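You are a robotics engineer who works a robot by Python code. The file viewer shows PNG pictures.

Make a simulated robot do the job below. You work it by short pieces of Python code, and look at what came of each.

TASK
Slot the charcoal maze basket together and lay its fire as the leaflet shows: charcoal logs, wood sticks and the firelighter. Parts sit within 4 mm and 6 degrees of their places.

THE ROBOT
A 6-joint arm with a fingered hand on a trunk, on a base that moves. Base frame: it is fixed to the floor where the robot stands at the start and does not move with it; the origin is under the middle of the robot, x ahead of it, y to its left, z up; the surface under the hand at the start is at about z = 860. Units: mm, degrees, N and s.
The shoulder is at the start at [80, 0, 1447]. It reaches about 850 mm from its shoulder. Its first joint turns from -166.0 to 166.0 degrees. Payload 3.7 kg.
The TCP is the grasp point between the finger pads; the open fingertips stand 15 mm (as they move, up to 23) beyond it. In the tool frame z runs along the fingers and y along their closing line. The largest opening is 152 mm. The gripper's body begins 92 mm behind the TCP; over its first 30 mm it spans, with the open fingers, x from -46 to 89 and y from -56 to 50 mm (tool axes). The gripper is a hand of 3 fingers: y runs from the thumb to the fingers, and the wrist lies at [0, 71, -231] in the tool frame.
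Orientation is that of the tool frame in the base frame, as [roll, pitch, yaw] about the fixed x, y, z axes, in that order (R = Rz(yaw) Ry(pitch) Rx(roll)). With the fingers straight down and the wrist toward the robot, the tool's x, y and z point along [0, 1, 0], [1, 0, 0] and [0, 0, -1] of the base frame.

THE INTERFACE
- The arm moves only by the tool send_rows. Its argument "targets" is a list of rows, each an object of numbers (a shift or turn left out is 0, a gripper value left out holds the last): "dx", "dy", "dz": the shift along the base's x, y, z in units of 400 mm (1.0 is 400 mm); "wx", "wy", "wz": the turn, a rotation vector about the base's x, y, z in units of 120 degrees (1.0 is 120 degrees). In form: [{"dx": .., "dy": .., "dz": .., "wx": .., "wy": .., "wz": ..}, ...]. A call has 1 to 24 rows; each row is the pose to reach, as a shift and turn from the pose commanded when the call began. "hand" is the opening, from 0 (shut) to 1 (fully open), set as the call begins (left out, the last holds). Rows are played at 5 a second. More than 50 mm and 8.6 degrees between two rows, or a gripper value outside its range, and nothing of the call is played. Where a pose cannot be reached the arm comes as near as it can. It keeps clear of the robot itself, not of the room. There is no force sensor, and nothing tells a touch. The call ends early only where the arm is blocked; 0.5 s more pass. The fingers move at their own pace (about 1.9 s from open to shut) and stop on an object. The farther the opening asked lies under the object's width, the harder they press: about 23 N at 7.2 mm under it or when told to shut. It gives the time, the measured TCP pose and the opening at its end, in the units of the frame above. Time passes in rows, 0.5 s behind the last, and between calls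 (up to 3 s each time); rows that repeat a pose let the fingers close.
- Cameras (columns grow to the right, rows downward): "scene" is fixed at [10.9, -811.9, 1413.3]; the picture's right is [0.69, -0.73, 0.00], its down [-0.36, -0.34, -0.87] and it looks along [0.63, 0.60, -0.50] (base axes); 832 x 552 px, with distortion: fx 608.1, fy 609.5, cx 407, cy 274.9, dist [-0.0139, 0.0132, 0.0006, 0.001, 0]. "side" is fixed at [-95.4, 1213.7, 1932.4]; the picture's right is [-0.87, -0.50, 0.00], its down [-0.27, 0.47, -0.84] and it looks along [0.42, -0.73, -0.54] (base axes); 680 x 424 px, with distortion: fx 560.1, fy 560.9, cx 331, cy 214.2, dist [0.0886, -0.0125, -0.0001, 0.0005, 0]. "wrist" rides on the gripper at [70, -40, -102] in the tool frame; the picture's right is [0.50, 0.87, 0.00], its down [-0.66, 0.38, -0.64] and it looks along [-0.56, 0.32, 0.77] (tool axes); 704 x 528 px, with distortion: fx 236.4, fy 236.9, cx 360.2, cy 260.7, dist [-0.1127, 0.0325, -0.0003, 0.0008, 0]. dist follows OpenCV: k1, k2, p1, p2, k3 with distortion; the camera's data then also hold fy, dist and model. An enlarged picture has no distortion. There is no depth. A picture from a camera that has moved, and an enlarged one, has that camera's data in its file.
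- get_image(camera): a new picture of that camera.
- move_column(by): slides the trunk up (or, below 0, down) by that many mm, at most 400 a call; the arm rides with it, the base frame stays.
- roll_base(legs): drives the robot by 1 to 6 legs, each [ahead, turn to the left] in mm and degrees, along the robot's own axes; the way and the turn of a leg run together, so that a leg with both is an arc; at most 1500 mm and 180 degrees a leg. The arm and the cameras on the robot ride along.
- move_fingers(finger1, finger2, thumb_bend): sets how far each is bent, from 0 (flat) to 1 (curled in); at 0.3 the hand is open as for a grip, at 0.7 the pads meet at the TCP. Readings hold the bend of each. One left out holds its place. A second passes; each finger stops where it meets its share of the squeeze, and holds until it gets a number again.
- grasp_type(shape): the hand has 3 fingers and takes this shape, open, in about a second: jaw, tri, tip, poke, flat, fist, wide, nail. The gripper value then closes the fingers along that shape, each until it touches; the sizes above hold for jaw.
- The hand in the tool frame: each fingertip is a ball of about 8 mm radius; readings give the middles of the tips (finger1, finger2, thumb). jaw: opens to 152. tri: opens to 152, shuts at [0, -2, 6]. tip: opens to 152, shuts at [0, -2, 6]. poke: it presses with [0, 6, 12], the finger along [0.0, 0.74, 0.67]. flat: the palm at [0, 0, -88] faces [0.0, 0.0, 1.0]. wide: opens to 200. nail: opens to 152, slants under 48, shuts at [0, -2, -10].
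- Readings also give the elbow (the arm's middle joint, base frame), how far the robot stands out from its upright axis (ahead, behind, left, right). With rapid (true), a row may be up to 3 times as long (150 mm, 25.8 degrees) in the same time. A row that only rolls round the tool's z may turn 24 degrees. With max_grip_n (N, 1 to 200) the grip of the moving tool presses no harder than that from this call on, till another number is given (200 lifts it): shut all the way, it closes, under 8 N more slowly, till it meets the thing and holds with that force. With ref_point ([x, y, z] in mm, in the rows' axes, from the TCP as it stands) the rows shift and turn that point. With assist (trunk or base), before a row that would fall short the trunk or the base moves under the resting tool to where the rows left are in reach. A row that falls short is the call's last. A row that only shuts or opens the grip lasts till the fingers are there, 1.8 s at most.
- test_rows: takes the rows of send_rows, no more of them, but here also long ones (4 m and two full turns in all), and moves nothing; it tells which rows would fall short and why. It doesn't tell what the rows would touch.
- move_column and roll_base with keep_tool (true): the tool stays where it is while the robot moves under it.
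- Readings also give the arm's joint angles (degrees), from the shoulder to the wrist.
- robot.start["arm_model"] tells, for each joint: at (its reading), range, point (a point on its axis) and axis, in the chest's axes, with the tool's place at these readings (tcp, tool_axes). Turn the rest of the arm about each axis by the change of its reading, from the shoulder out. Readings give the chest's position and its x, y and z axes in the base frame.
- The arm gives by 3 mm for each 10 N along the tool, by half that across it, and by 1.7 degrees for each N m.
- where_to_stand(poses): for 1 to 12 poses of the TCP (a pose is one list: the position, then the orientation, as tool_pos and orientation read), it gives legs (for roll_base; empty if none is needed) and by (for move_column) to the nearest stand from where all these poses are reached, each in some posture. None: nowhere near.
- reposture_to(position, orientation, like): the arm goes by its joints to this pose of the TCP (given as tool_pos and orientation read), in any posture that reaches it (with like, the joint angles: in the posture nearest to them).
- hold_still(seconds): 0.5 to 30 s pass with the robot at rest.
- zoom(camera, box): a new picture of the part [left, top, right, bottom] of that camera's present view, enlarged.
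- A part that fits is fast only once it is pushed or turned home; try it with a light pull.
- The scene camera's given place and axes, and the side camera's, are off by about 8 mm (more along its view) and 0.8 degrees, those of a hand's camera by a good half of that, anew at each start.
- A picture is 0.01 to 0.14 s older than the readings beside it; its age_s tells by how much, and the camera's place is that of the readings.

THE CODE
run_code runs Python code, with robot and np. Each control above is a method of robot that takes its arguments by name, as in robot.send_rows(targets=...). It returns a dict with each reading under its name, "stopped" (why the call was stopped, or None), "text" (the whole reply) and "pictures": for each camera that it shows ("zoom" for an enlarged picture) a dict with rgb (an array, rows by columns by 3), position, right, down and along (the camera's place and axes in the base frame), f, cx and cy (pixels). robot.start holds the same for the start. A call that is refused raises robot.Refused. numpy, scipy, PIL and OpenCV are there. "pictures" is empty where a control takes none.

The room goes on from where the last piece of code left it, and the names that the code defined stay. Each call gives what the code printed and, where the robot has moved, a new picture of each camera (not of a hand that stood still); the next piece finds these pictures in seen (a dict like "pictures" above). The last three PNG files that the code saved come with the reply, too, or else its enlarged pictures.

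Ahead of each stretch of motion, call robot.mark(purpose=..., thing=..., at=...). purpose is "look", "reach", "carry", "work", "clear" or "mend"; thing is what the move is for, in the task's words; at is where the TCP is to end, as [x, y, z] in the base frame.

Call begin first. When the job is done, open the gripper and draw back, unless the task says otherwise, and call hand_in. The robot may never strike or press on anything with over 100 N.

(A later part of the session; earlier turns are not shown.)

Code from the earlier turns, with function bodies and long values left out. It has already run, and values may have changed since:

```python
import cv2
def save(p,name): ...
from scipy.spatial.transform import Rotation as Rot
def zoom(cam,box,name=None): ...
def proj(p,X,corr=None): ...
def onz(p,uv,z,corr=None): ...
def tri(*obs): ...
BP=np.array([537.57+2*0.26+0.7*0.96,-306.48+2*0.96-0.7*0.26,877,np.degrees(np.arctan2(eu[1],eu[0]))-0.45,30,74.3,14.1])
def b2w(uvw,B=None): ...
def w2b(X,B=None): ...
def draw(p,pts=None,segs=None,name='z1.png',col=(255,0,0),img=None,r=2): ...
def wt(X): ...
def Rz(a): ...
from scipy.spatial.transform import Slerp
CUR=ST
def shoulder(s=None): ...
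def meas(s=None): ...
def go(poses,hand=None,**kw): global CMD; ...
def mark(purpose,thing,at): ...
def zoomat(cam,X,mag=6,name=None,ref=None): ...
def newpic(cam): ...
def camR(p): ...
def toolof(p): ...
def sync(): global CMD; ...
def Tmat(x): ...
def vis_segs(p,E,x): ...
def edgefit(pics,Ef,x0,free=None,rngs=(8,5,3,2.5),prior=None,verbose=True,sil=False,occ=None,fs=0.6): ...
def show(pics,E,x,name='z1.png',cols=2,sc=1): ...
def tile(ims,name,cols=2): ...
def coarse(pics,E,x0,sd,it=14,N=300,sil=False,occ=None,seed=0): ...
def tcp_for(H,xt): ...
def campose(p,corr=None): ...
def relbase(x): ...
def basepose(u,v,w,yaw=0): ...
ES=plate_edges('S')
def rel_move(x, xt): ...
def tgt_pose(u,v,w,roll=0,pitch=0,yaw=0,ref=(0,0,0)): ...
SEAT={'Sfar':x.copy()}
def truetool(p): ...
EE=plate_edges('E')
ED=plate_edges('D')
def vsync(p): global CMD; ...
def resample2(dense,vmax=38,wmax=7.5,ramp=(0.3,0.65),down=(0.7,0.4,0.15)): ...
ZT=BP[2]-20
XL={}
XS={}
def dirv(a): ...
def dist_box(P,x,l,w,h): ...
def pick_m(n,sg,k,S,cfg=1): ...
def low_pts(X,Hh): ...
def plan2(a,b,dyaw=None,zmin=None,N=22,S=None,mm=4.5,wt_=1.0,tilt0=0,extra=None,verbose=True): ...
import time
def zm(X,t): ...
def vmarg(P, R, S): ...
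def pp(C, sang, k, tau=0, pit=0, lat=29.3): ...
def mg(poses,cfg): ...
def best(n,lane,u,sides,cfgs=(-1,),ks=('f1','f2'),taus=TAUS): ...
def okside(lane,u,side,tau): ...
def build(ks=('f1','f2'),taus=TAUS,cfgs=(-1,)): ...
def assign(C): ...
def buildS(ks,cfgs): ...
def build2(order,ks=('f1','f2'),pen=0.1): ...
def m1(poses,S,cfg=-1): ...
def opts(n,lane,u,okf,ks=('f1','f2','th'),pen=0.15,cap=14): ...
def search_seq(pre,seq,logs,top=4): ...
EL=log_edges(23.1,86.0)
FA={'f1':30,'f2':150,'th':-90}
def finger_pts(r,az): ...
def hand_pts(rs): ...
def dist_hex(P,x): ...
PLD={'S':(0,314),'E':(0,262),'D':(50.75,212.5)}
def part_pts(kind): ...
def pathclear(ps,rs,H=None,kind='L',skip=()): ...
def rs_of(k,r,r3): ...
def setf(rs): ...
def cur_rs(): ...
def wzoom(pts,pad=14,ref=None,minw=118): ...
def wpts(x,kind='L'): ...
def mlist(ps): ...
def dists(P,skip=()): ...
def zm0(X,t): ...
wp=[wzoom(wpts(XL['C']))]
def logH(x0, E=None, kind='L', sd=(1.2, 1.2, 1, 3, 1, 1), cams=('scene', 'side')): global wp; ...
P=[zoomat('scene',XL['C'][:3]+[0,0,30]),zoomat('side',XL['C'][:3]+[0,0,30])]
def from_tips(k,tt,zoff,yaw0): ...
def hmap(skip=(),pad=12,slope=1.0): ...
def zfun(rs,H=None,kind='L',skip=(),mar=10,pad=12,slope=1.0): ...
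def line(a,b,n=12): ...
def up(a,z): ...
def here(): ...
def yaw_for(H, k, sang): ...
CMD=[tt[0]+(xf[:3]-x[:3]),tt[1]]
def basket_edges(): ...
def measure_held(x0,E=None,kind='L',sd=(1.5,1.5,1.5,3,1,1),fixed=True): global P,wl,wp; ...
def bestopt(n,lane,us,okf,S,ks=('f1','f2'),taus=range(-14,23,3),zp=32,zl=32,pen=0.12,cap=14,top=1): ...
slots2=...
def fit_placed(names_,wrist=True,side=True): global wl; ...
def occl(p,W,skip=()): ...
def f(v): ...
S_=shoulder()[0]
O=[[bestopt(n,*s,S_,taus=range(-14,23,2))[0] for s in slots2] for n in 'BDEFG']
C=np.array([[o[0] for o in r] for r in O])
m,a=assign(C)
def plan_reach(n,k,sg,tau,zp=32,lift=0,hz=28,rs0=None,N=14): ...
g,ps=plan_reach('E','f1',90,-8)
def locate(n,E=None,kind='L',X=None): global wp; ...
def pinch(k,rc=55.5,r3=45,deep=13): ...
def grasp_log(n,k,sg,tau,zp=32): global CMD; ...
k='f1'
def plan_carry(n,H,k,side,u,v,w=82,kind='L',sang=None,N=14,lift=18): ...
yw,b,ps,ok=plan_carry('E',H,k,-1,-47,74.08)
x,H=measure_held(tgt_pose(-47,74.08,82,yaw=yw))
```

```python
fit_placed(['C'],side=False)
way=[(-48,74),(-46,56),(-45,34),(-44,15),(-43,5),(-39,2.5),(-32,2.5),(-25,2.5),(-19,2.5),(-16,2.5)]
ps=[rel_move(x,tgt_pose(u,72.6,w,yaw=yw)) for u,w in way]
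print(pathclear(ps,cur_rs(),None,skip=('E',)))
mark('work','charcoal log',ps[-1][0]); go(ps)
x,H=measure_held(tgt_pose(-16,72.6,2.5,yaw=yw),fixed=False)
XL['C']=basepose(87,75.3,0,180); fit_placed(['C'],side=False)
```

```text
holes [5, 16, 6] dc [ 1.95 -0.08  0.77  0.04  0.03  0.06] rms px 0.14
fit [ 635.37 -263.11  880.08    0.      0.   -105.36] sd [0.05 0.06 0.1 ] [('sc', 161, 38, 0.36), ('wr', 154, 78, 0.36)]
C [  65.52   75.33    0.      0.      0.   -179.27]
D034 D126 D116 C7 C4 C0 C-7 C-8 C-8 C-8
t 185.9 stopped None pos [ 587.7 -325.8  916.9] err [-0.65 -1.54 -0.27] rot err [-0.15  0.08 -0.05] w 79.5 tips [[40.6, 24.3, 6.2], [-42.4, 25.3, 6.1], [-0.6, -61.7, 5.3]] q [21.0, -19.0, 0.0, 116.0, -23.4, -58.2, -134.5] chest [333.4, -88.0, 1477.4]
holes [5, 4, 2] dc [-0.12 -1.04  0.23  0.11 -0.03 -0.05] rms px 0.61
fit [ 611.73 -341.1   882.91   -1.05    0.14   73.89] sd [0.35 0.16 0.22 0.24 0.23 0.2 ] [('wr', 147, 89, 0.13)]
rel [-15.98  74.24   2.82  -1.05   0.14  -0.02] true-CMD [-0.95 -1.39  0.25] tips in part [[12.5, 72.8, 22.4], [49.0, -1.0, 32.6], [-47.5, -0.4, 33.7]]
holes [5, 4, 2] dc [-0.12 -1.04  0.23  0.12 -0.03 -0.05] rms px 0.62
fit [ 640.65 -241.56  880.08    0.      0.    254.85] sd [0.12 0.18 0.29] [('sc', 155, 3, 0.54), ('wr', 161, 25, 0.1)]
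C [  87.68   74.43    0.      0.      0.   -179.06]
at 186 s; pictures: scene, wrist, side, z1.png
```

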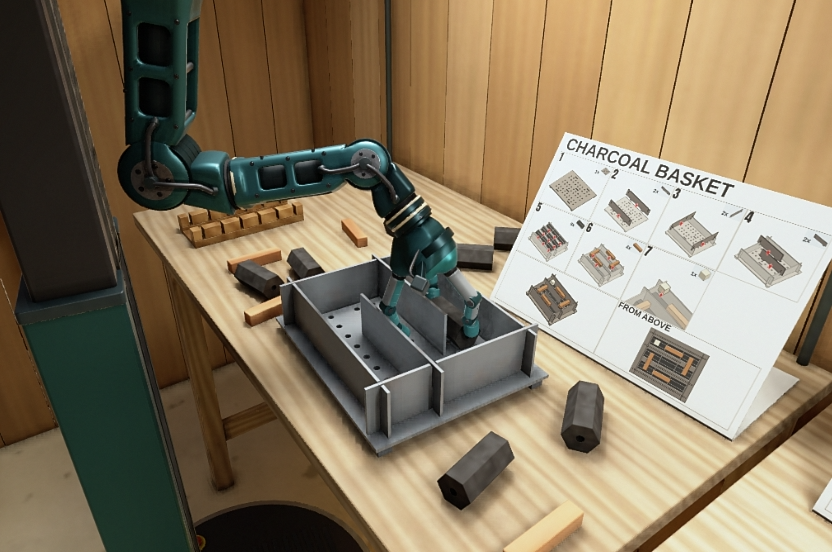

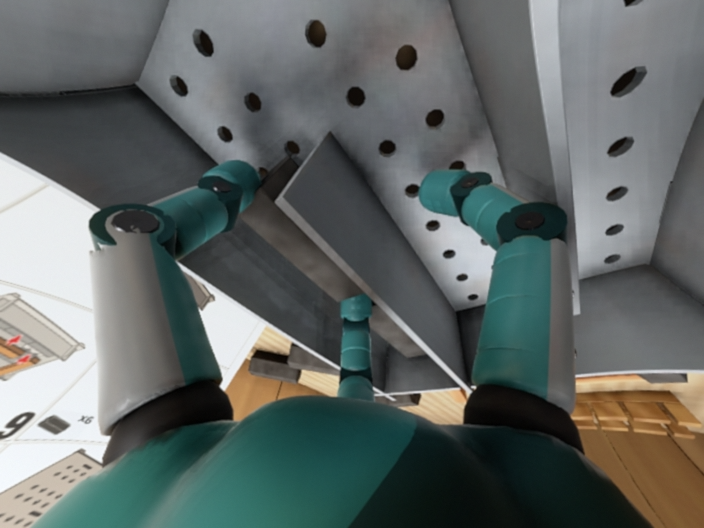

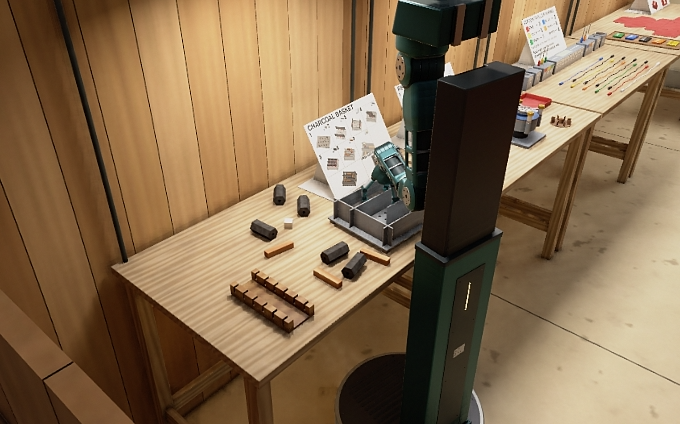

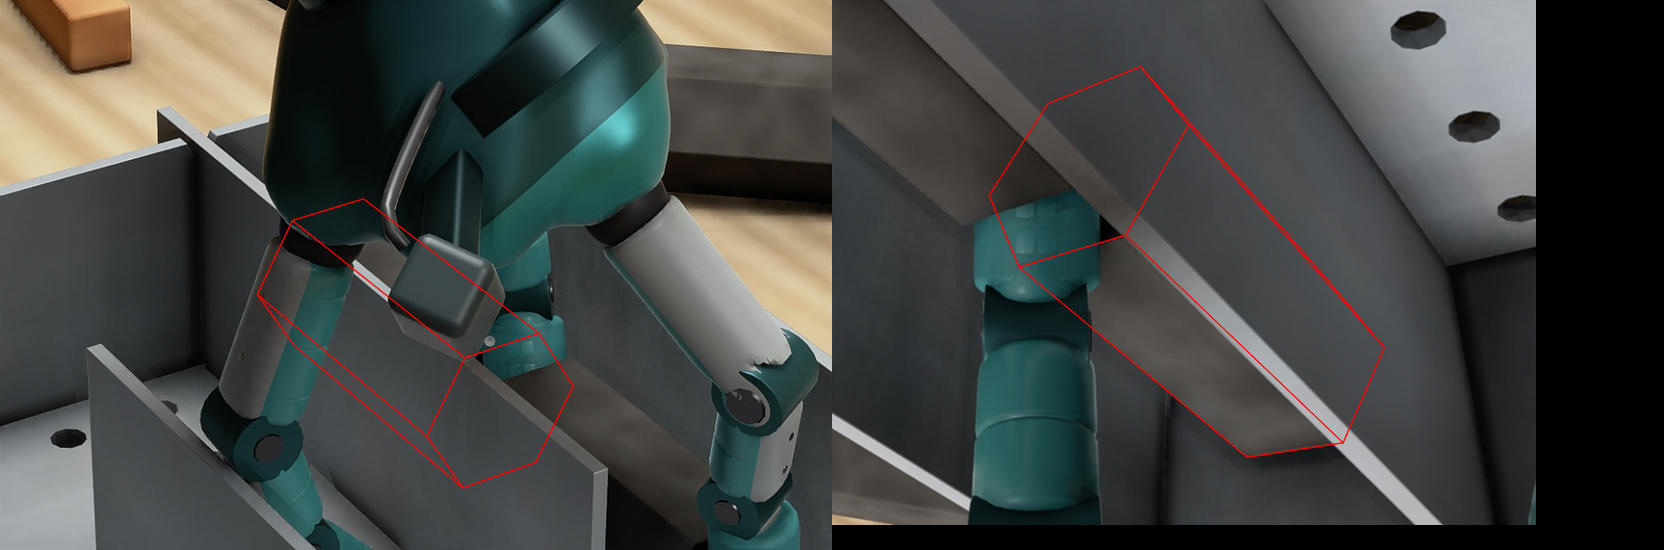

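```python
def top_edges():
    E=[]
    for k_,xx in SEAT.items():
        R,t=Tmat(xx)
        for a,b_,n1,n2 in {'S':ES,'E':EE,'D':ED}[k_[0]]:
            if min(a[2],b_[2])>69 and np.linalg.norm(a-b_)>12 or (abs(a[2]-b_[2])>60): E.append((R@a+t,R@b_+t,R@n1,R@n2))
    return E
def occ_hand(p,W,held=None):
    o,_=campose(p); out=np.zeros(len(W),bool); tp,Rt=toolof(p) if p['cam']=='wrist' else meas(); Ph,Rr=hand_pts(cur_rs()); Ph=Ph@Rt.T+tp; d=W-o; L=np.linalg.norm(d,axis=1); d=d/L[:,None]
    for q,r in list(zip(Ph,Rr))[:-2]:
        s=d@(q-o); out|=(s>0)&(s<L)&(np.linalg.norm((q-o)-s[:,None]*d,axis=1)<r+4)
    if p['cam']=='wrist': out|=proj(p,W)[:,1]>1e9; out|=((d@Rt)@np.array([-0.66,0.38,-0.64]))/np.maximum(1e-3,(d@Rt)@np.array([-0.56,0.32,0.77]))>0.55
    return out
def occ_plates(p,W):
    o,_=campose(p); out=np.zeros(len(W),bool); L=np.linalg.norm(W-o,axis=1)
    for k_,xx in SEAT.items():
        c_,l=PLD[k_[0]]; R,t=Tmat(xx); A=(o-t)@R; B=(W-t)@R
        for y in (-2,2):
            s=(y-A[1])/(B[:,1]-A[1]); Q=A+s[:,None]*(B-A); out|=(s>0)&((1-s)*L>7)&(abs(Q[:,0]-c_)<l/2+1.5)&(Q[:,2]<71.5)&(Q[:,2]>-1)&((abs(B[:,1])>2.6)|(B[:,2]<60))
    return out
def occ_parts(p,W,skip=(),extra=()):
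    o,_=campose(p); d=o-W; d/=np.linalg.norm(d,axis=1,keepdims=True); Q=W[:,None]+np.arange(2,150,4.)[None,:,None]*d[:,None]; out=np.zeros(len(W),bool); c=W.mean(0)
    for n in XL:
        if n not in skip and np.linalg.norm(XL[n][:3]-c)<330: out|=(dist_hex(Q,XL[n])<0.7).any(1)
    for n in XS:
        if n not in skip and np.linalg.norm(XS[n][:3]-c)<330: out|=((dist_box(Q,XS[n],100,22,22)<0.7)&(Q[...,2]>XS[n][2])).any(1)
    for xx,kind in extra: out|=((dist_hex(Q,xx)<2) if kind=='L' else ((dist_box(Q,xx,*((100,22,22) if kind=='S' else (28,28,28)))<2)&(Q[...,2]>xx[2]-2))).any(1)
    return out
WL=([0,0,350,262],[354,0,704,262],[215,170,495,380],[0,200,280,410],[440,200,704,398])
def locb(skip=(),extra=(),verbose=True):
    global wl
    wl=[zoom('wrist',b) for b in WL]; E=top_edges(); c=np.array(wl[0]['position']); E=[(a-c,b-c,n1,n2) for a,b,n1,n2 in E]; x0=np.r_[c,0,0,0]
    oc=lambda p,W:occ_hand(p,W)|occ_plates(p,W)|occ_parts(p,W,skip,extra)
    x=coarse(wl,E,x0,[1,1,1,.1,.1,.1],it=9,N=120,occ=oc); x=edgefit(wl,lambda y:E,x,rngs=(3.5,2.5),prior=lambda y:(y-x0)/np.array([1,1,1,.08,.08,.08]),occ=oc,verbose=verbose)
    R0=camR(wl[0]); dc=np.r_[-(x[:3]-c)@R0,-x[3:]@R0]
    for p in wl: p['dc']=dc
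    return dc
t0=time.time(); dc=locb(skip=('E',),extra=[(x,'L')]); print(dc,time.time()-t0)
tile([draw(p,None,[[a,b_] for a,b_,_,_ in top_edges()],name=None) for p in wl[:4]],'z1.png')
```

```text
fit [ 510.04 -370.16 1013.8     0.03    0.04   -0.08] sd [0.05 0.06 0.05 0.02 0.03 0.02] [('wr', 163, 82, 0.21), ('wr', 94, 54, 0.26), ('wr', 256, 183, 0.17), ('wr', 108, 29, 0.5), ('wr', 266, 51, 0.35)]
[-0.27 -1.69  0.36 -0.02  0.02 -0.09] 5.9838738441467285
at 186 s; pictures: z1.png
```

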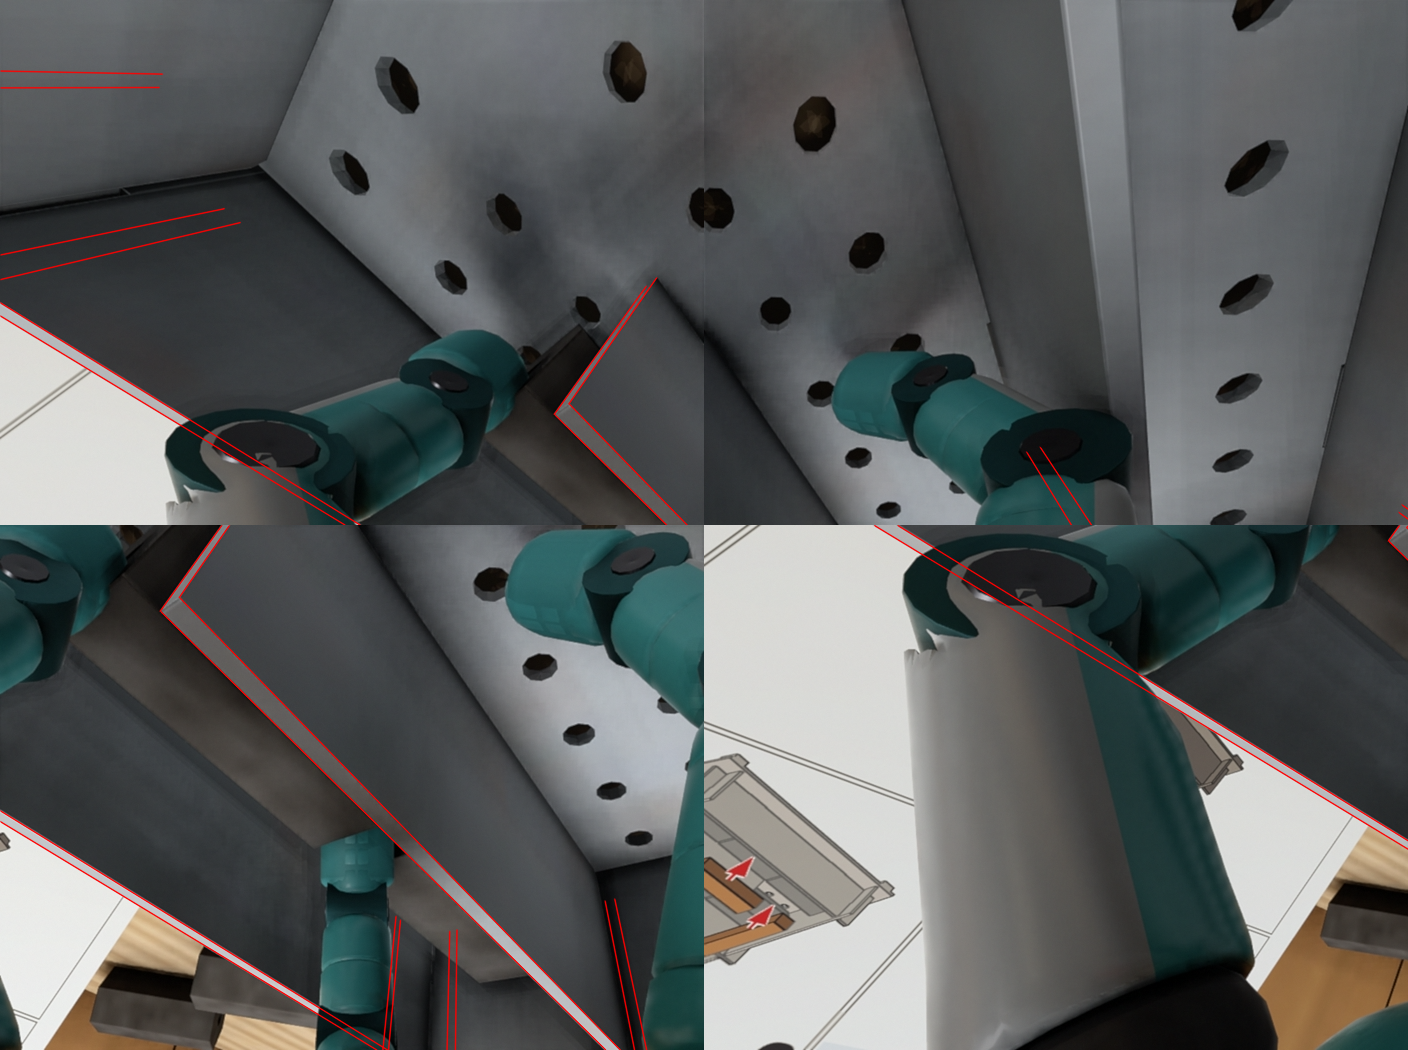

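```python
def measure_held(n,x0,E=None,kind='L',sd=(1.5,1.5,1.5,2.5,1,1),fixed=True):
    global wp,P
    E=E or EL; dc=locb(skip=(n,),extra=[(x0,kind)],verbose=False); wp=[wzoom(wpts(x0,kind))]; wp[0]['dc']=dc
    oc=lambda p,W:occ_hand(p,W)|occ_plates(p,W)|occ_parts(p,W,(n,))
    P=[zoomat('scene',x0[:3]+[0,0,30])] if fixed else []
    x=coarse(wp,E,x0,sd,it=9,N=150,occ=oc); x=edgefit(wp,lambda y:E,x,rngs=(4,3,2.5),occ=oc,prior=lambda y:(y-x0)/np.array([4,4,2,3,1.5,3])); tt=truetool(wp[0]); Rp,tp=Tmat(x); H=(tt[1].T@Rp,(tp-tt[0])@tt[1])
    print('rel',relbase(x),'dc',dc.round(1),'true-CMD',tt[0]-CMD[0],'tips in part',(((np.array(CUR['fingertips'])@tt[1].T+tt[0])-tp)@Rp).round(1).tolist()); show(P+wp,E,x,'z1.png'); return x,H
def fit_placed(names_,side=False,name='z2.png',rng0=8):
    ims=[]; dc=locb(verbose=False); ref=newpic('wrist')
    for n in names_:
        X,E,kind=(XL,EL,'L') if n in XL else (XS,EST,'S'); x0=X[n]; Pq=[zoomat('scene',x0[:3]+[0,0,30])]+([zoomat('side',x0[:3]+[0,0,30])] if side else [])
        w=wzoom(wpts(x0,kind),ref=ref); w['dc']=dc; Pq.append(w); oc=lambda p,W:occ_hand(p,W)|occ_plates(p,W)|occ_parts(p,W,(n,))
        x=coarse(Pq,E,x0,(1.5,1.5,.01,.01,.01,1),it=9,N=120,occ=oc); x[2:5]=x0[2:5]
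        x=edgefit(Pq,lambda y:E,x,free=[0,1,5],rngs=(5,3,2.5),occ=oc); X[n]=x; print(n,relbase(x)[[0,1,5]]); ims+=[cv2.resize(draw(p,None,vis_segs(p,E,x),name=None),None,fx=.7,fy=.7,interpolation=cv2.INTER_AREA) for p in Pq]
    tile(ims,name,cols=3 if side else 2); return dc
way=[(-13.8,2.7),(-13.6,2.7),(-20,3.5),(-38,4.5),(-56,4),(-65,2.5),(-66.5,0.7),(-66.5,-0.4)]
ps=[rel_move(x,tgt_pose(u,74.2,w,yaw=yw)) for u,w in way]
XL['C']=basepose(90,74.4,0,180)
print(pathclear(ps,cur_rs(),None,skip=('E',)),mlist(ps))
mark('carry','charcoal log',ps[-1][0]); go(ps)
x,H=measure_held('E',tgt_pose(-66.5,74.2,0,yaw=yw)); XL['E']=np.r_[x[:2],BP[2],0,0,x[5]]; fit_placed(['C']);
```

```text
C0 C0 C6 D110 D19 D19 D18 D17 [11, 11, 11, 13, 15, 16, 16, 16]
t 187.8 stopped None pos [ 574.  -373.9  915.1] err [-0.89 -0.84  0.64] rot err [-0.12  0.    0.11] w 79.5 tips [[40.6, 24.3, 6.2], [-42.4, 25.3, 6.1], [-0.6, -61.7, 5.3]] q [32.4, -13.7, 0.0, 111.7, -15.0, -56.4, -148.1] chest [332.8, -86.1, 1477.0]
fit [ 596.03 -388.09  880.02    1.42    0.02   73.94] sd [0.21 0.17 0.15 0.26 0.23 0.19] [('wr', 147, 96, 0.26)]
rel [-65.48  72.17  -0.07   1.42   0.02   0.03] dc [ 2.4 -1.3 -0.5 -0.1  0.1  0. ] true-CMD [-1.65 -0.09  0.11] tips in part [[12.6, 72.3, 20.1], [49.1, -1.2, 32.3], [-47.4, -0.6, 33.1]]
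fit [ 641.36 -239.89  880.08    0.      0.    255.51] sd [0.07 0.11 0.11] [('sc', 158, 14, 0.4), ('wr', 156, 58, 0.14)]
C [  89.48   74.66 -178.4 ]
at 188 s; pictures: scene, wrist, side, z1.png, z2.png
```

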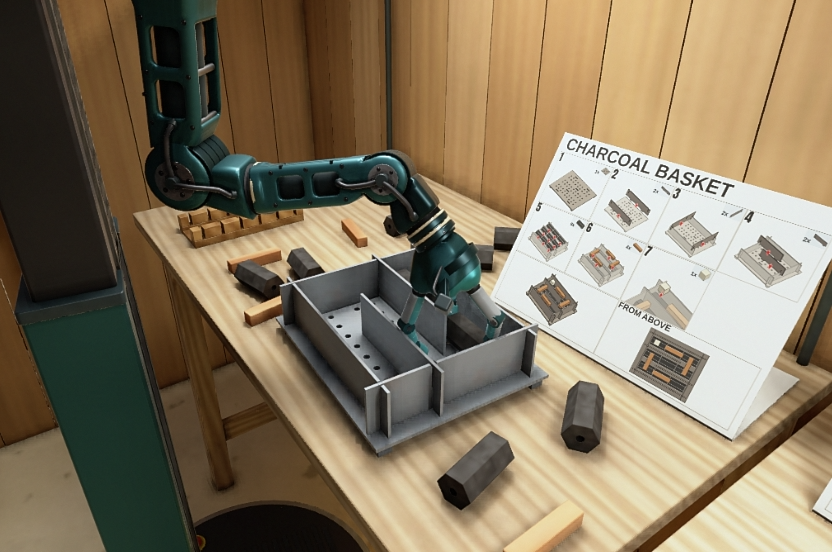

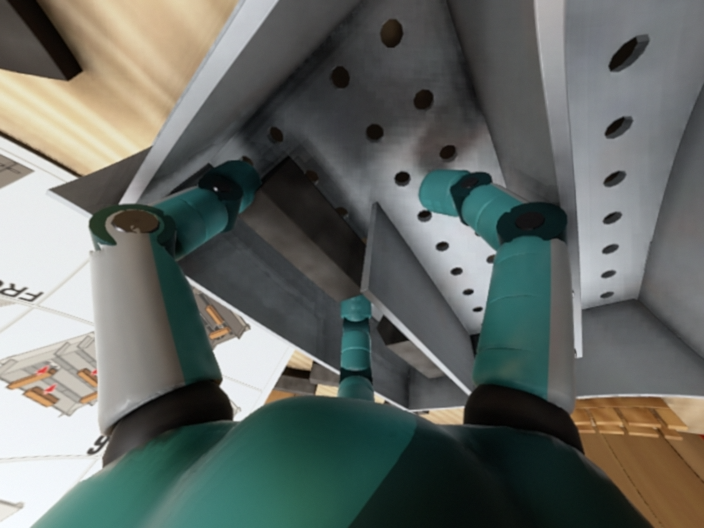

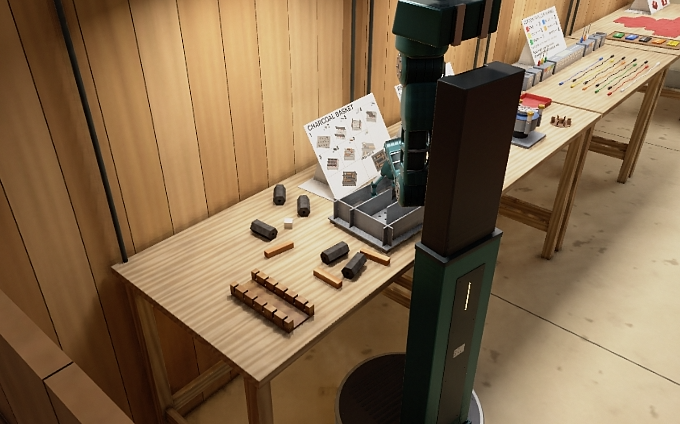

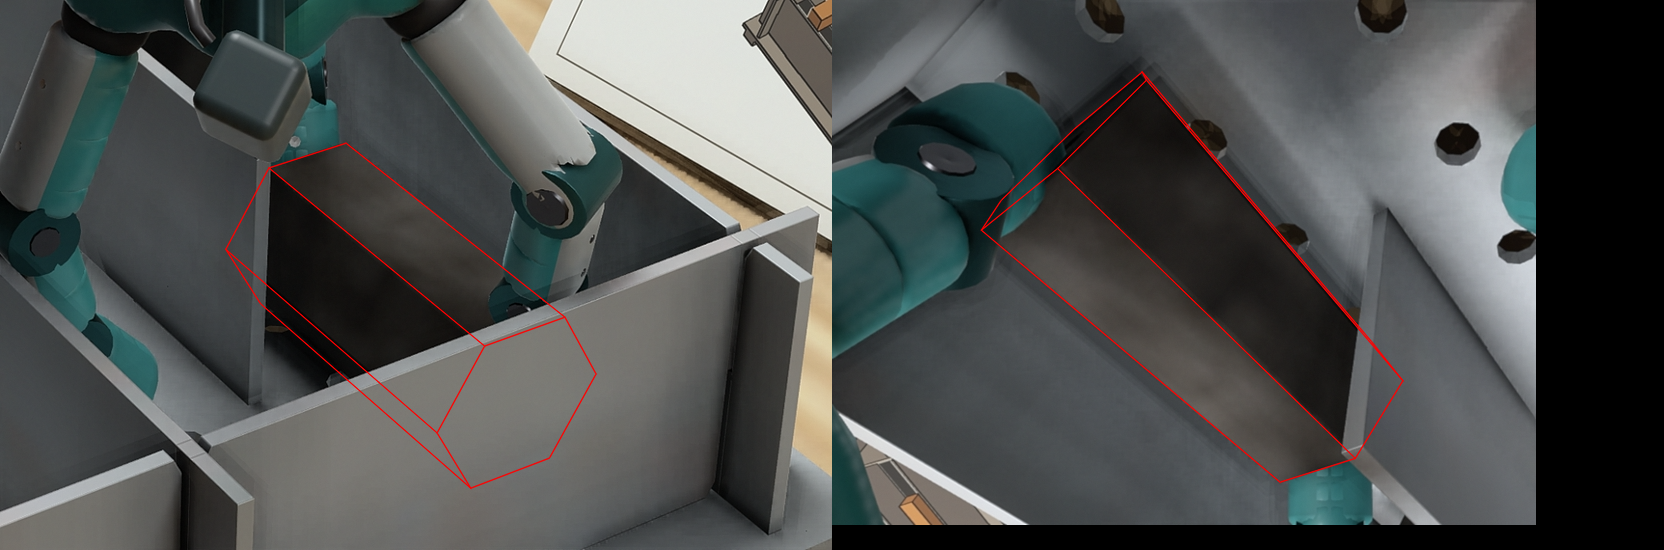

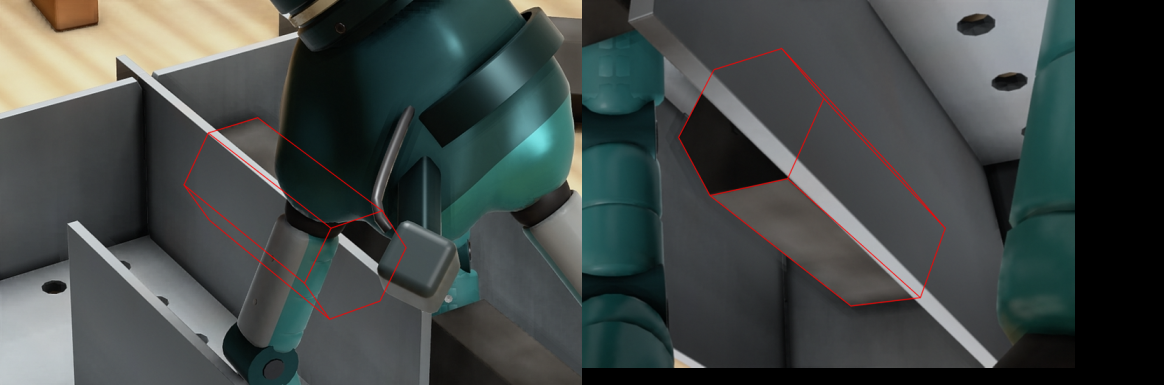

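```python
def tipv(r,j): return np.array([r*np.cos(np.radians(FA[j])),r*np.sin(np.radians(FA[j])),6.])
def plan_push(n,k,side,tau,rs,ut,vt,short=0,pit=11,zt=33.5,back=11.3):
    # slide log n to (ut,vt) with the back of the finger that leads
    s=np.sign(ut); sang=BP[3]-90*side; p0=w2b(XL[n][:3])[:2]; pt=np.array([ut,vt]); d=(pt-p0); Ld=np.linalg.norm(d); d/=Ld
    if abs(d[1])>0.09: d=np.array([s*np.sqrt(1-.09**2),np.sign(d[1])*.09])
    ud=dirv(BP[3]); R=pp([0,0,0],sang,k,tau,-pit*np.sign(dirv(sang+90)@ud)*s)[1]
    j=max([q for q in FA if q!=k],key=lambda q:s*(R@tipv(rs[q],q))@ud); off=R@tipv(rs[j],j)
    c0=p0-d*43/abs(d[0])-[s*back,0]
    P=lambda l,z=zt:(b2w([*(c0+d*l),z])-off,R)
    a=here(); tip0=w2b(a[0]+a[1]@tipv(rs[j],j)); zlow=min(w2b(a[0]+a[1]@tipv(rs[q],q))[2] for q in FA if q!=k); dz=55-zlow
    k1=up(a,dz); k2=P(-9,54); sl=Slerp([0,1],Rot.from_matrix(np.array([a[1],R])))
    hop=line(a,k1)[:-1]+[(b2w(np.array([*(tip0[:2]*(1-t)+(c0-9*d)*t),(tip0[2]+dz)*(1-t)+54*t]))-sl(t).as_matrix()@tipv(rs[j],j),sl(t).as_matrix()) for t in np.linspace(0,1,20)]
    ps=resample2(hop,vmax=30,ramp=(0.25,0.55),down=(0.7,0.35))+[P(-9,42),P(-7,zt+1),P(-2)]
    m=int(np.ceil((Ld-short+2)/7.5)); ps+=[P(l) for l in np.linspace(-2,Ld-short-2,m+1)[1:]]+[P(Ld-short)]
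    print(j,len(ps),mlist(ps)); print(pathclear(ps,rs)); return ps,j,P,Ld
XL['E'][:2]=b2w([-65.5,72.7,0])[:2]; vsync(wp[0]); rsO={'f1':46,'f2':58,'th':68}
for tau_ in (-8,-3,2): ps,j,Pf,Ld=plan_push('E',k,-1,tau_,rsO,-90,74.08,short=2)
```

```text
th 15 [16, 16, 14, 12, 10, 8, 8, 8, 8, 8, 9, 9, 10, 10, 10]
E3 Em6 E6 E6 E6 D15 D15 D11 D11 D10 E-3 E-8 E-8 E-8 E-8
th 15 [16, 16, 14, 13, 12, 12, 11, 11, 11, 11, 12, 12, 13, 13, 14]
E3 Em6 E6 E6 E6 E8 D110 D15 D14 E1 E-3 E-8 E-8 E-8 E-8
th 15 [16, 16, 15, 15, 15, 15, 15, 15, 15, 15, 15, 16, 16, 17, 17]
E3 Em6 E6 E6 E6 E8 D113 D19 E6 E1 E-3 E-8 E-8 E-8 E-8
at 188 s; pictures: none, as the robot has not moved
```

```python
mark('clear','charcoal log',CMD[0]); setf({'f2':58,'th':68})
ps,j,Pf,Ld=plan_push('E',k,-1,2,cur_rs(),-90,74.08,short=2)
mark('work','charcoal log',ps[-1][0]); go(ps)
XL['E']=basepose(-88,74,0,0); dc=fit_placed(['E','C'])
tt=truetool(wl[0]); print('lead tip',w2b(tt[0]+tt[1]@tipv(cur_rs()[j],j)),'cmd',w2b(CMD[0]+CMD[1]@tipv(cur_rs()[j],j)))
```

```text
t 189.1 stopped None pos [ 572.9 -373.9  913.8] err [-0.34 -0.75 -0.77] rot err [-0.16  0.13 -0.  ] w 92.2 tips [[39.7, 23.3, 7.1], [-52.5, 30.6, 7.2], [-0.1, -76.0, 5.5]] q [32.3, -13.8, 0.0, 111.6, -15.1, -56.3, -148.0] chest [333.1, -86.2, 1476.9]
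[0.5, 0.43, 0.37] [46.0, 60.8, 76.0]
th 15 [16, 16, 15, 14, 14, 14, 14, 14, 13, 14, 14, 15, 15, 16, 16]
Em-1 Em1 E6 E6 E6 E8 D111 D16 D13 E2 E-2 E-8 E-8 E-8 E-8
t 192.6 stopped None pos [ 585.2 -287.6  933.9] err [-0.26 -1.41  0.57] rot err [ 0.1  -0.11 -0.25] w 89.3 tips [[39.7, 23.3, 7.1], [-52.5, 30.6, 7.2], [-0.4, -73.1, 5.4]] q [20.9, -13.7, 0.0, 119.0, -12.8, -78.6, -146.3] chest [333.0, -86.4, 1476.9]
fit [ 593.49 -411.86  880.08    0.      0.     73.51] sd [0.11 0.11 0.23] [('sc', 192, 46, 0.46), ('wr', 64, 50, 0.31)]
E [-89.02  76.32  -0.4 ]
fit [ 641.33 -239.65  880.08    0.      0.    255.54] sd [0.06 0.06 0.1 ] [('sc', 158, 22, 0.59), ('wr', 167, 58, 0.38)]
C [  89.71   74.56 -178.37]
lead tip [-32.17  70.44  33.68] cmd [-31.25  70.1   34.03]
at 193 s; pictures: scene, wrist, side, z2.png
```

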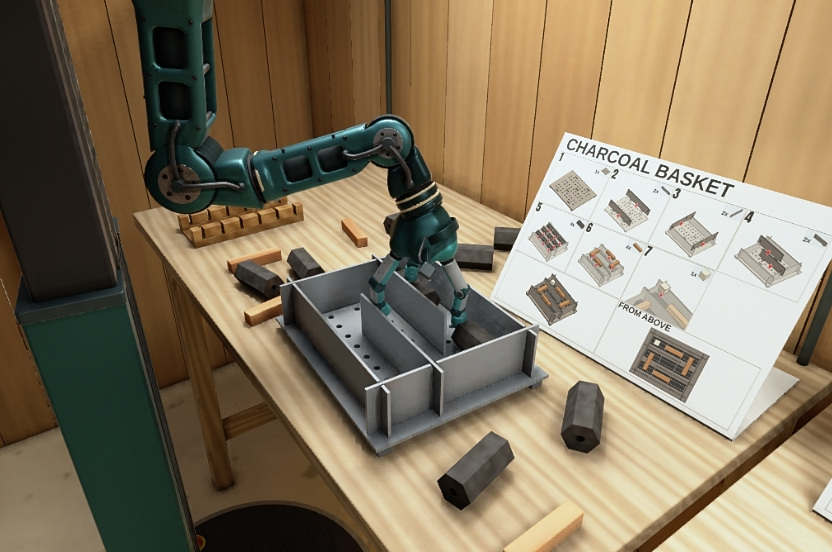

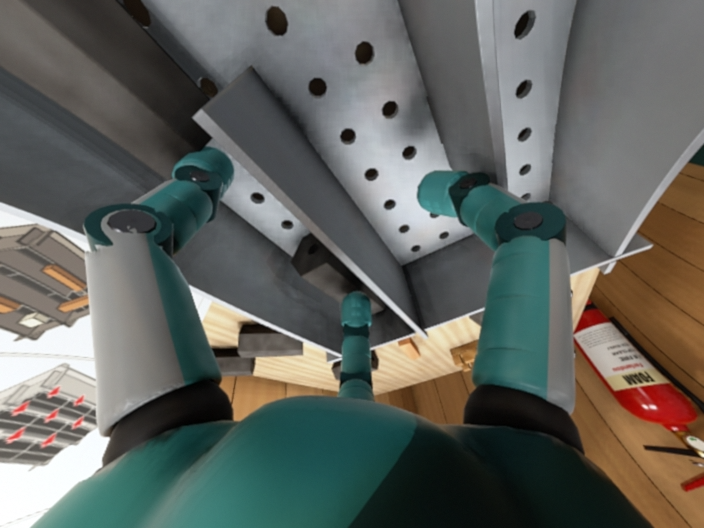

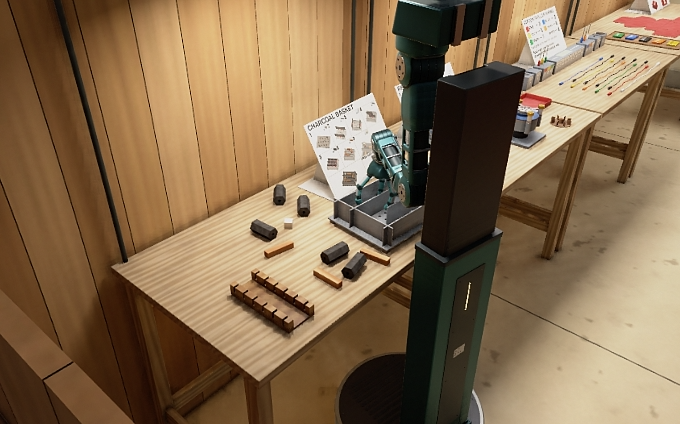

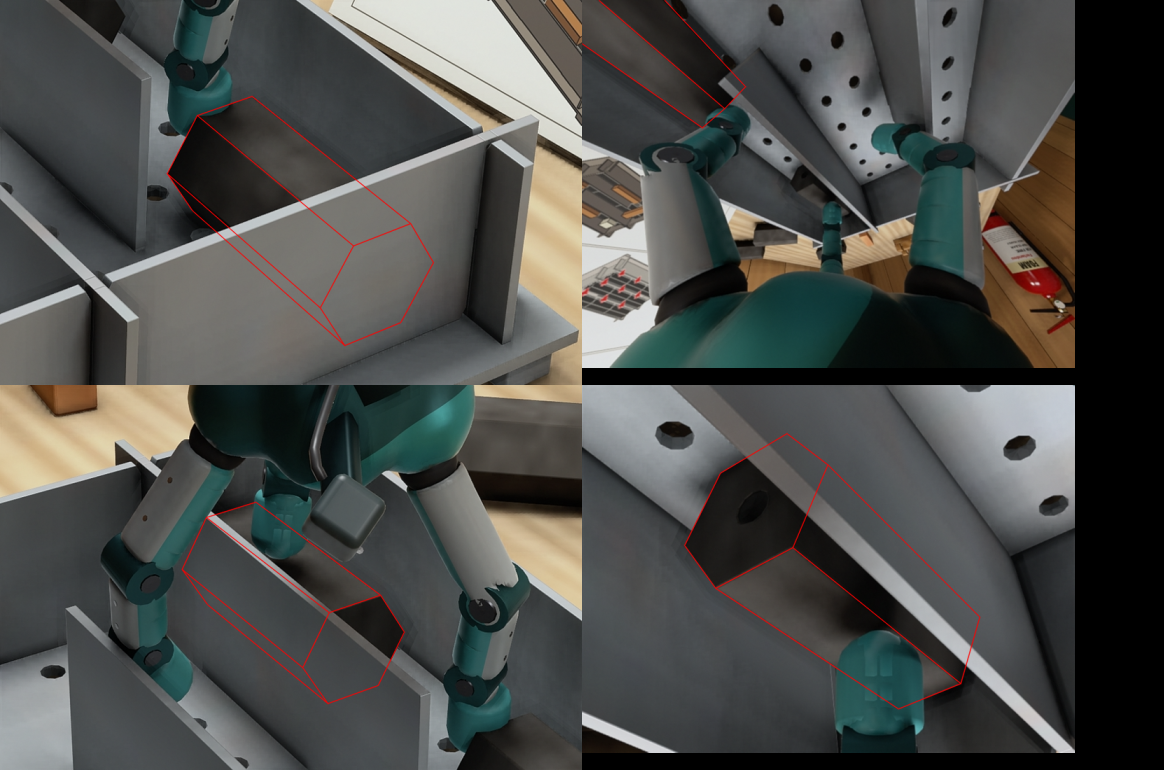

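```python
def retreat(back=(0,0),zt=84):
    a=here(); rs=cur_rs(); zl=min(w2b(a[0]+a[1]@tipv(rs[q],q))[2] for q in FA); d=b2w([back[0],back[1],0])-b2w([0,0,0]); dz=zt-zl
    fr=[0.08,0.35,0.72,1] if dz>30 else [0.15,0.55,1]
    ps=[(a[0]+d+[0,0,dz*f_],a[1]) for f_ in fr]; print(pathclear(ps,rs),mlist(ps)); return ps
vsync(wl[0]); ps=retreat((4,0)); mark('clear','charcoal log',ps[-1][0]); go(ps)
fit_placed(['E','C'],name='z3.png')
print(bestopt('F',1,(0,),lambda s,t:True,shoulder()[0],taus=range(-10,12,2),zp=35,zl=50,top=3))
vsync(wl[0]); g,ps=plan_reach('F','f1',90,-2,zp=35.5,hz=25)
```

```text
D16 D111 D118 D027 [16, 16, 17, 18]
t 193.9 stopped None pos [ 585.2 -283.3  983.7] err [-1.63  0.    0.29] rot err [-0.16  0.12 -0.03] w 86.0 tips [[39.7, 23.3, 7.1], [-52.5, 30.6, 7.2], [0.8, -70.0, 5.9]] q [20.2, -12.1, 0.0, 128.9, -12.9, -89.8, -148.3] chest [332.9, -86.4, 1476.9]
fit [ 593.93 -411.92  880.08    0.      0.     74.15] sd [0.12 0.09 0.21] [('sc', 195, 52, 0.32), ('wr', 51, 34, 0.49)]
E [-88.95  76.76   0.24]
fit [ 641.43 -239.68  880.08    0.      0.    255.59] sd [0.04 0.06 0.07] [('sc', 158, 37, 0.12), ('wr', 163, 90, 0.34)]
C [  89.71   74.66 -178.32]
[(10.7, 'f1', 90, -1, 2, 10, 16), (10.3, 'f1', 90, -1, 0, 10, 15), (9.5, 'f1', 90, -1, -2, 9, 14)]
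plan dyaw 50 max tilt 11.2 min margin 10.5 len 353 nfev 9 cost 3.7
13 [18, 20, 23, 25, 24, 23, 21, 19, 17, 14, 12, 11, 10, 12]
D124 Sf14 D022 D029 Sf20 le4 le-7 le5 le-21 le-24 le-24 le-24 le-24 le-24
at 194 s; pictures: scene, wrist, side, z3.png
```

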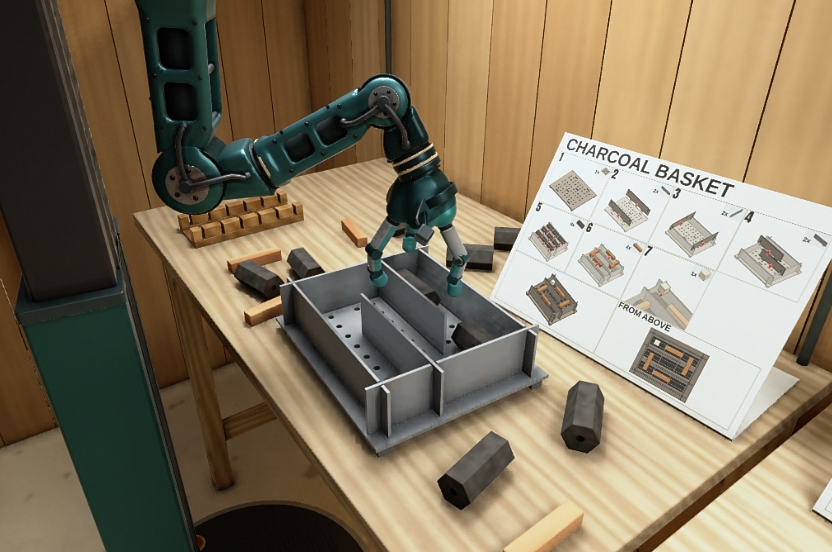

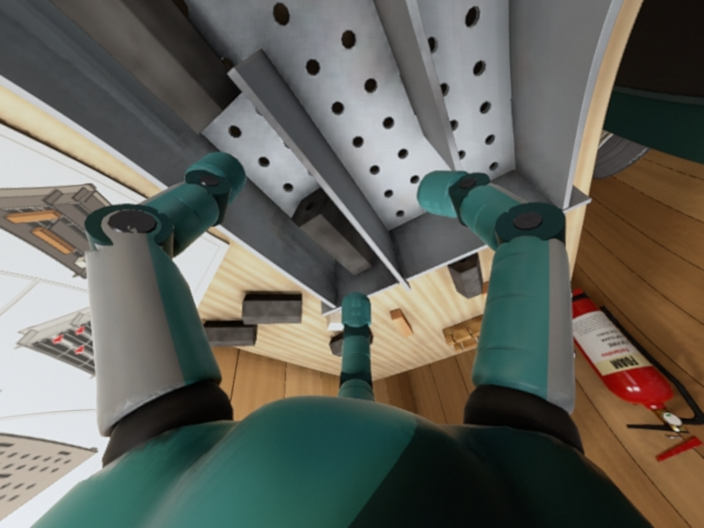

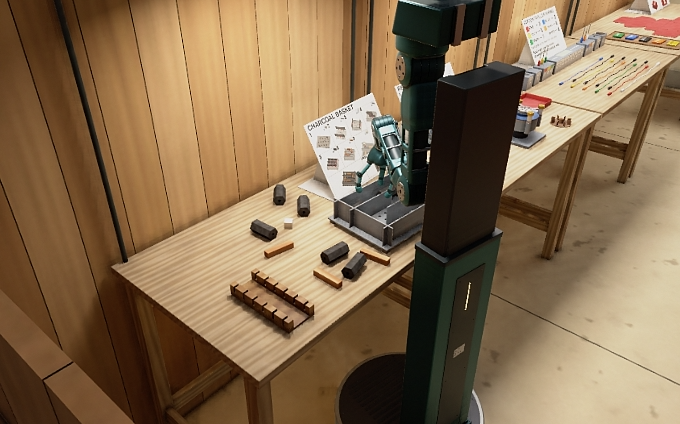

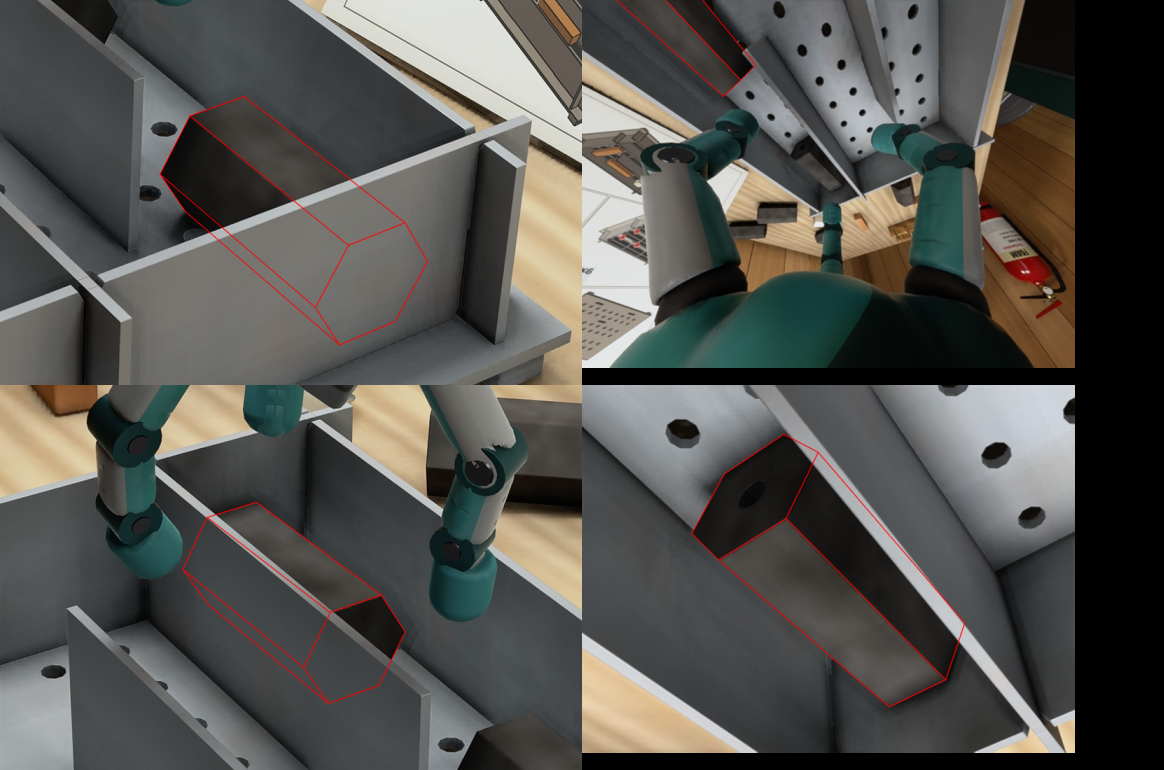

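```python
pa=zoom('side',[240,100,400,230]); pb=zoom('scene',[440,110,680,320]); pw=zoom('wrist',[0,150,330,420])
save(pa,'z1.png'); save(pb,'z2.png'); print(pa['rgb'].shape,pb['rgb'].shape)
```

```text
(423, 680, 3) (550, 832, 3)
at 194 s; pictures: z1.png, z2.png
```

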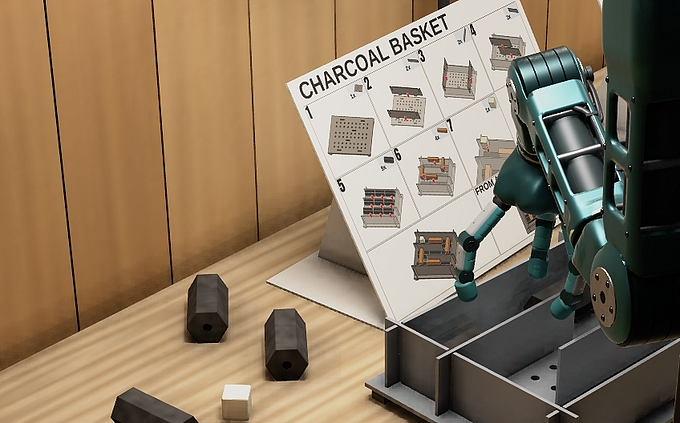

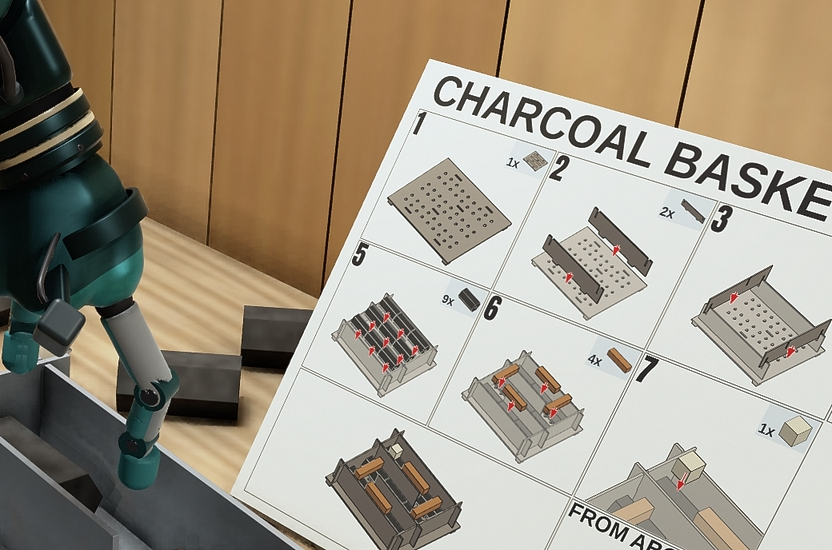

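```python
TLc,e=tri((pa,(286,83.5)),(pb,(430,59.5))); BLc=onz(pb,(232,496),ZT+2); FT=onz(pa,(266,282),ZT+1); BK=onz(pa,(319,256),ZT+2)
print(TLc,e,wt(TLc),wt(BLc),wt(FT),wt(BK))
ex=Rz(BP[3]+7.7)[:,0]; ez=(TLc-BLc); print('along',ez@ex,np.linalg.norm(ez),np.degrees(np.arccos(ez[2]/np.linalg.norm(ez))))
ez=ez-(ez@ex)*ex; LH=np.linalg.norm(ez); ez/=LH; ey=np.cross(ez,ex); LO=BLc+ex*max(0,(TLc-BLc)@ex)
def dleaf(P):
    Q=np.stack([(P-LO)@ex,(P-LO)@ey,(P-LO)@ez],-1)
    d1=np.sqrt(np.maximum(0,np.maximum(Q[...,0],-430-Q[...,0]))**2+np.maximum(0,np.maximum(Q[...,1],-6-Q[...,1]))**2+np.maximum(0,Q[...,2]-LH)**2)
    d2=np.sqrt(np.maximum(0,Q[...,0]-((BK-LO)@ex))**2+np.maximum(0,Q[...,1])**2+np.maximum(0,Q[...,2]-LH)**2)
    return np.minimum(d1,d2)
_d0=dists
def dists(P,skip=()):
    o=_d0(P,skip); o['leaf']=dleaf(P); return o
print(pathclear(ps+[g],rs_of('f1',64.5,64.5)))
for tau_ in (-6,-2,2,6):
    gg=pp(XL['F'][:3]+[0,0,35.5],XL['F'][5]+90,'f1',tau_); cam=gg[0]+gg[1]@[70,-40,-102]; print(tau_,wt(cam),cam[2].round(),[dleaf(cam+[0,0,z]).round() for z in (0,25,60,90)])
```

```text
[ 903.75 -334.39 1124.87] [0.08, 0.08] [ 560.53 -139.18] [ 413.72 -145.41] [ 602.14 -137.05] [ 597.17 -223.2 ]
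along -3.024176157867962 301.0707253108527 29.211525850101655
D124 Sf14 D022 D029 Sf20 le11 le-1 le15 le-8 le-9 le18 F17 F17 F6
-6 [ 578.97 -133.72] 996.0 [np.float64(73.0), np.float64(61.0), np.float64(44.0), np.float64(30.0)]
-2 [ 584.01 -128.6 ] 1001.0 [np.float64(76.0), np.float64(64.0), np.float64(47.0), np.float64(32.0)]
2 [ 589.29 -123.23] 1006.0 [np.float64(79.0), np.float64(67.0), np.float64(50.0), np.float64(36.0)]
6 [ 594.8  -117.62] 1010.0 [np.float64(83.0), np.float64(71.0), np.float64(54.0), np.float64(40.0)]
at 194 s; pictures: none, as the robot has not moved
```

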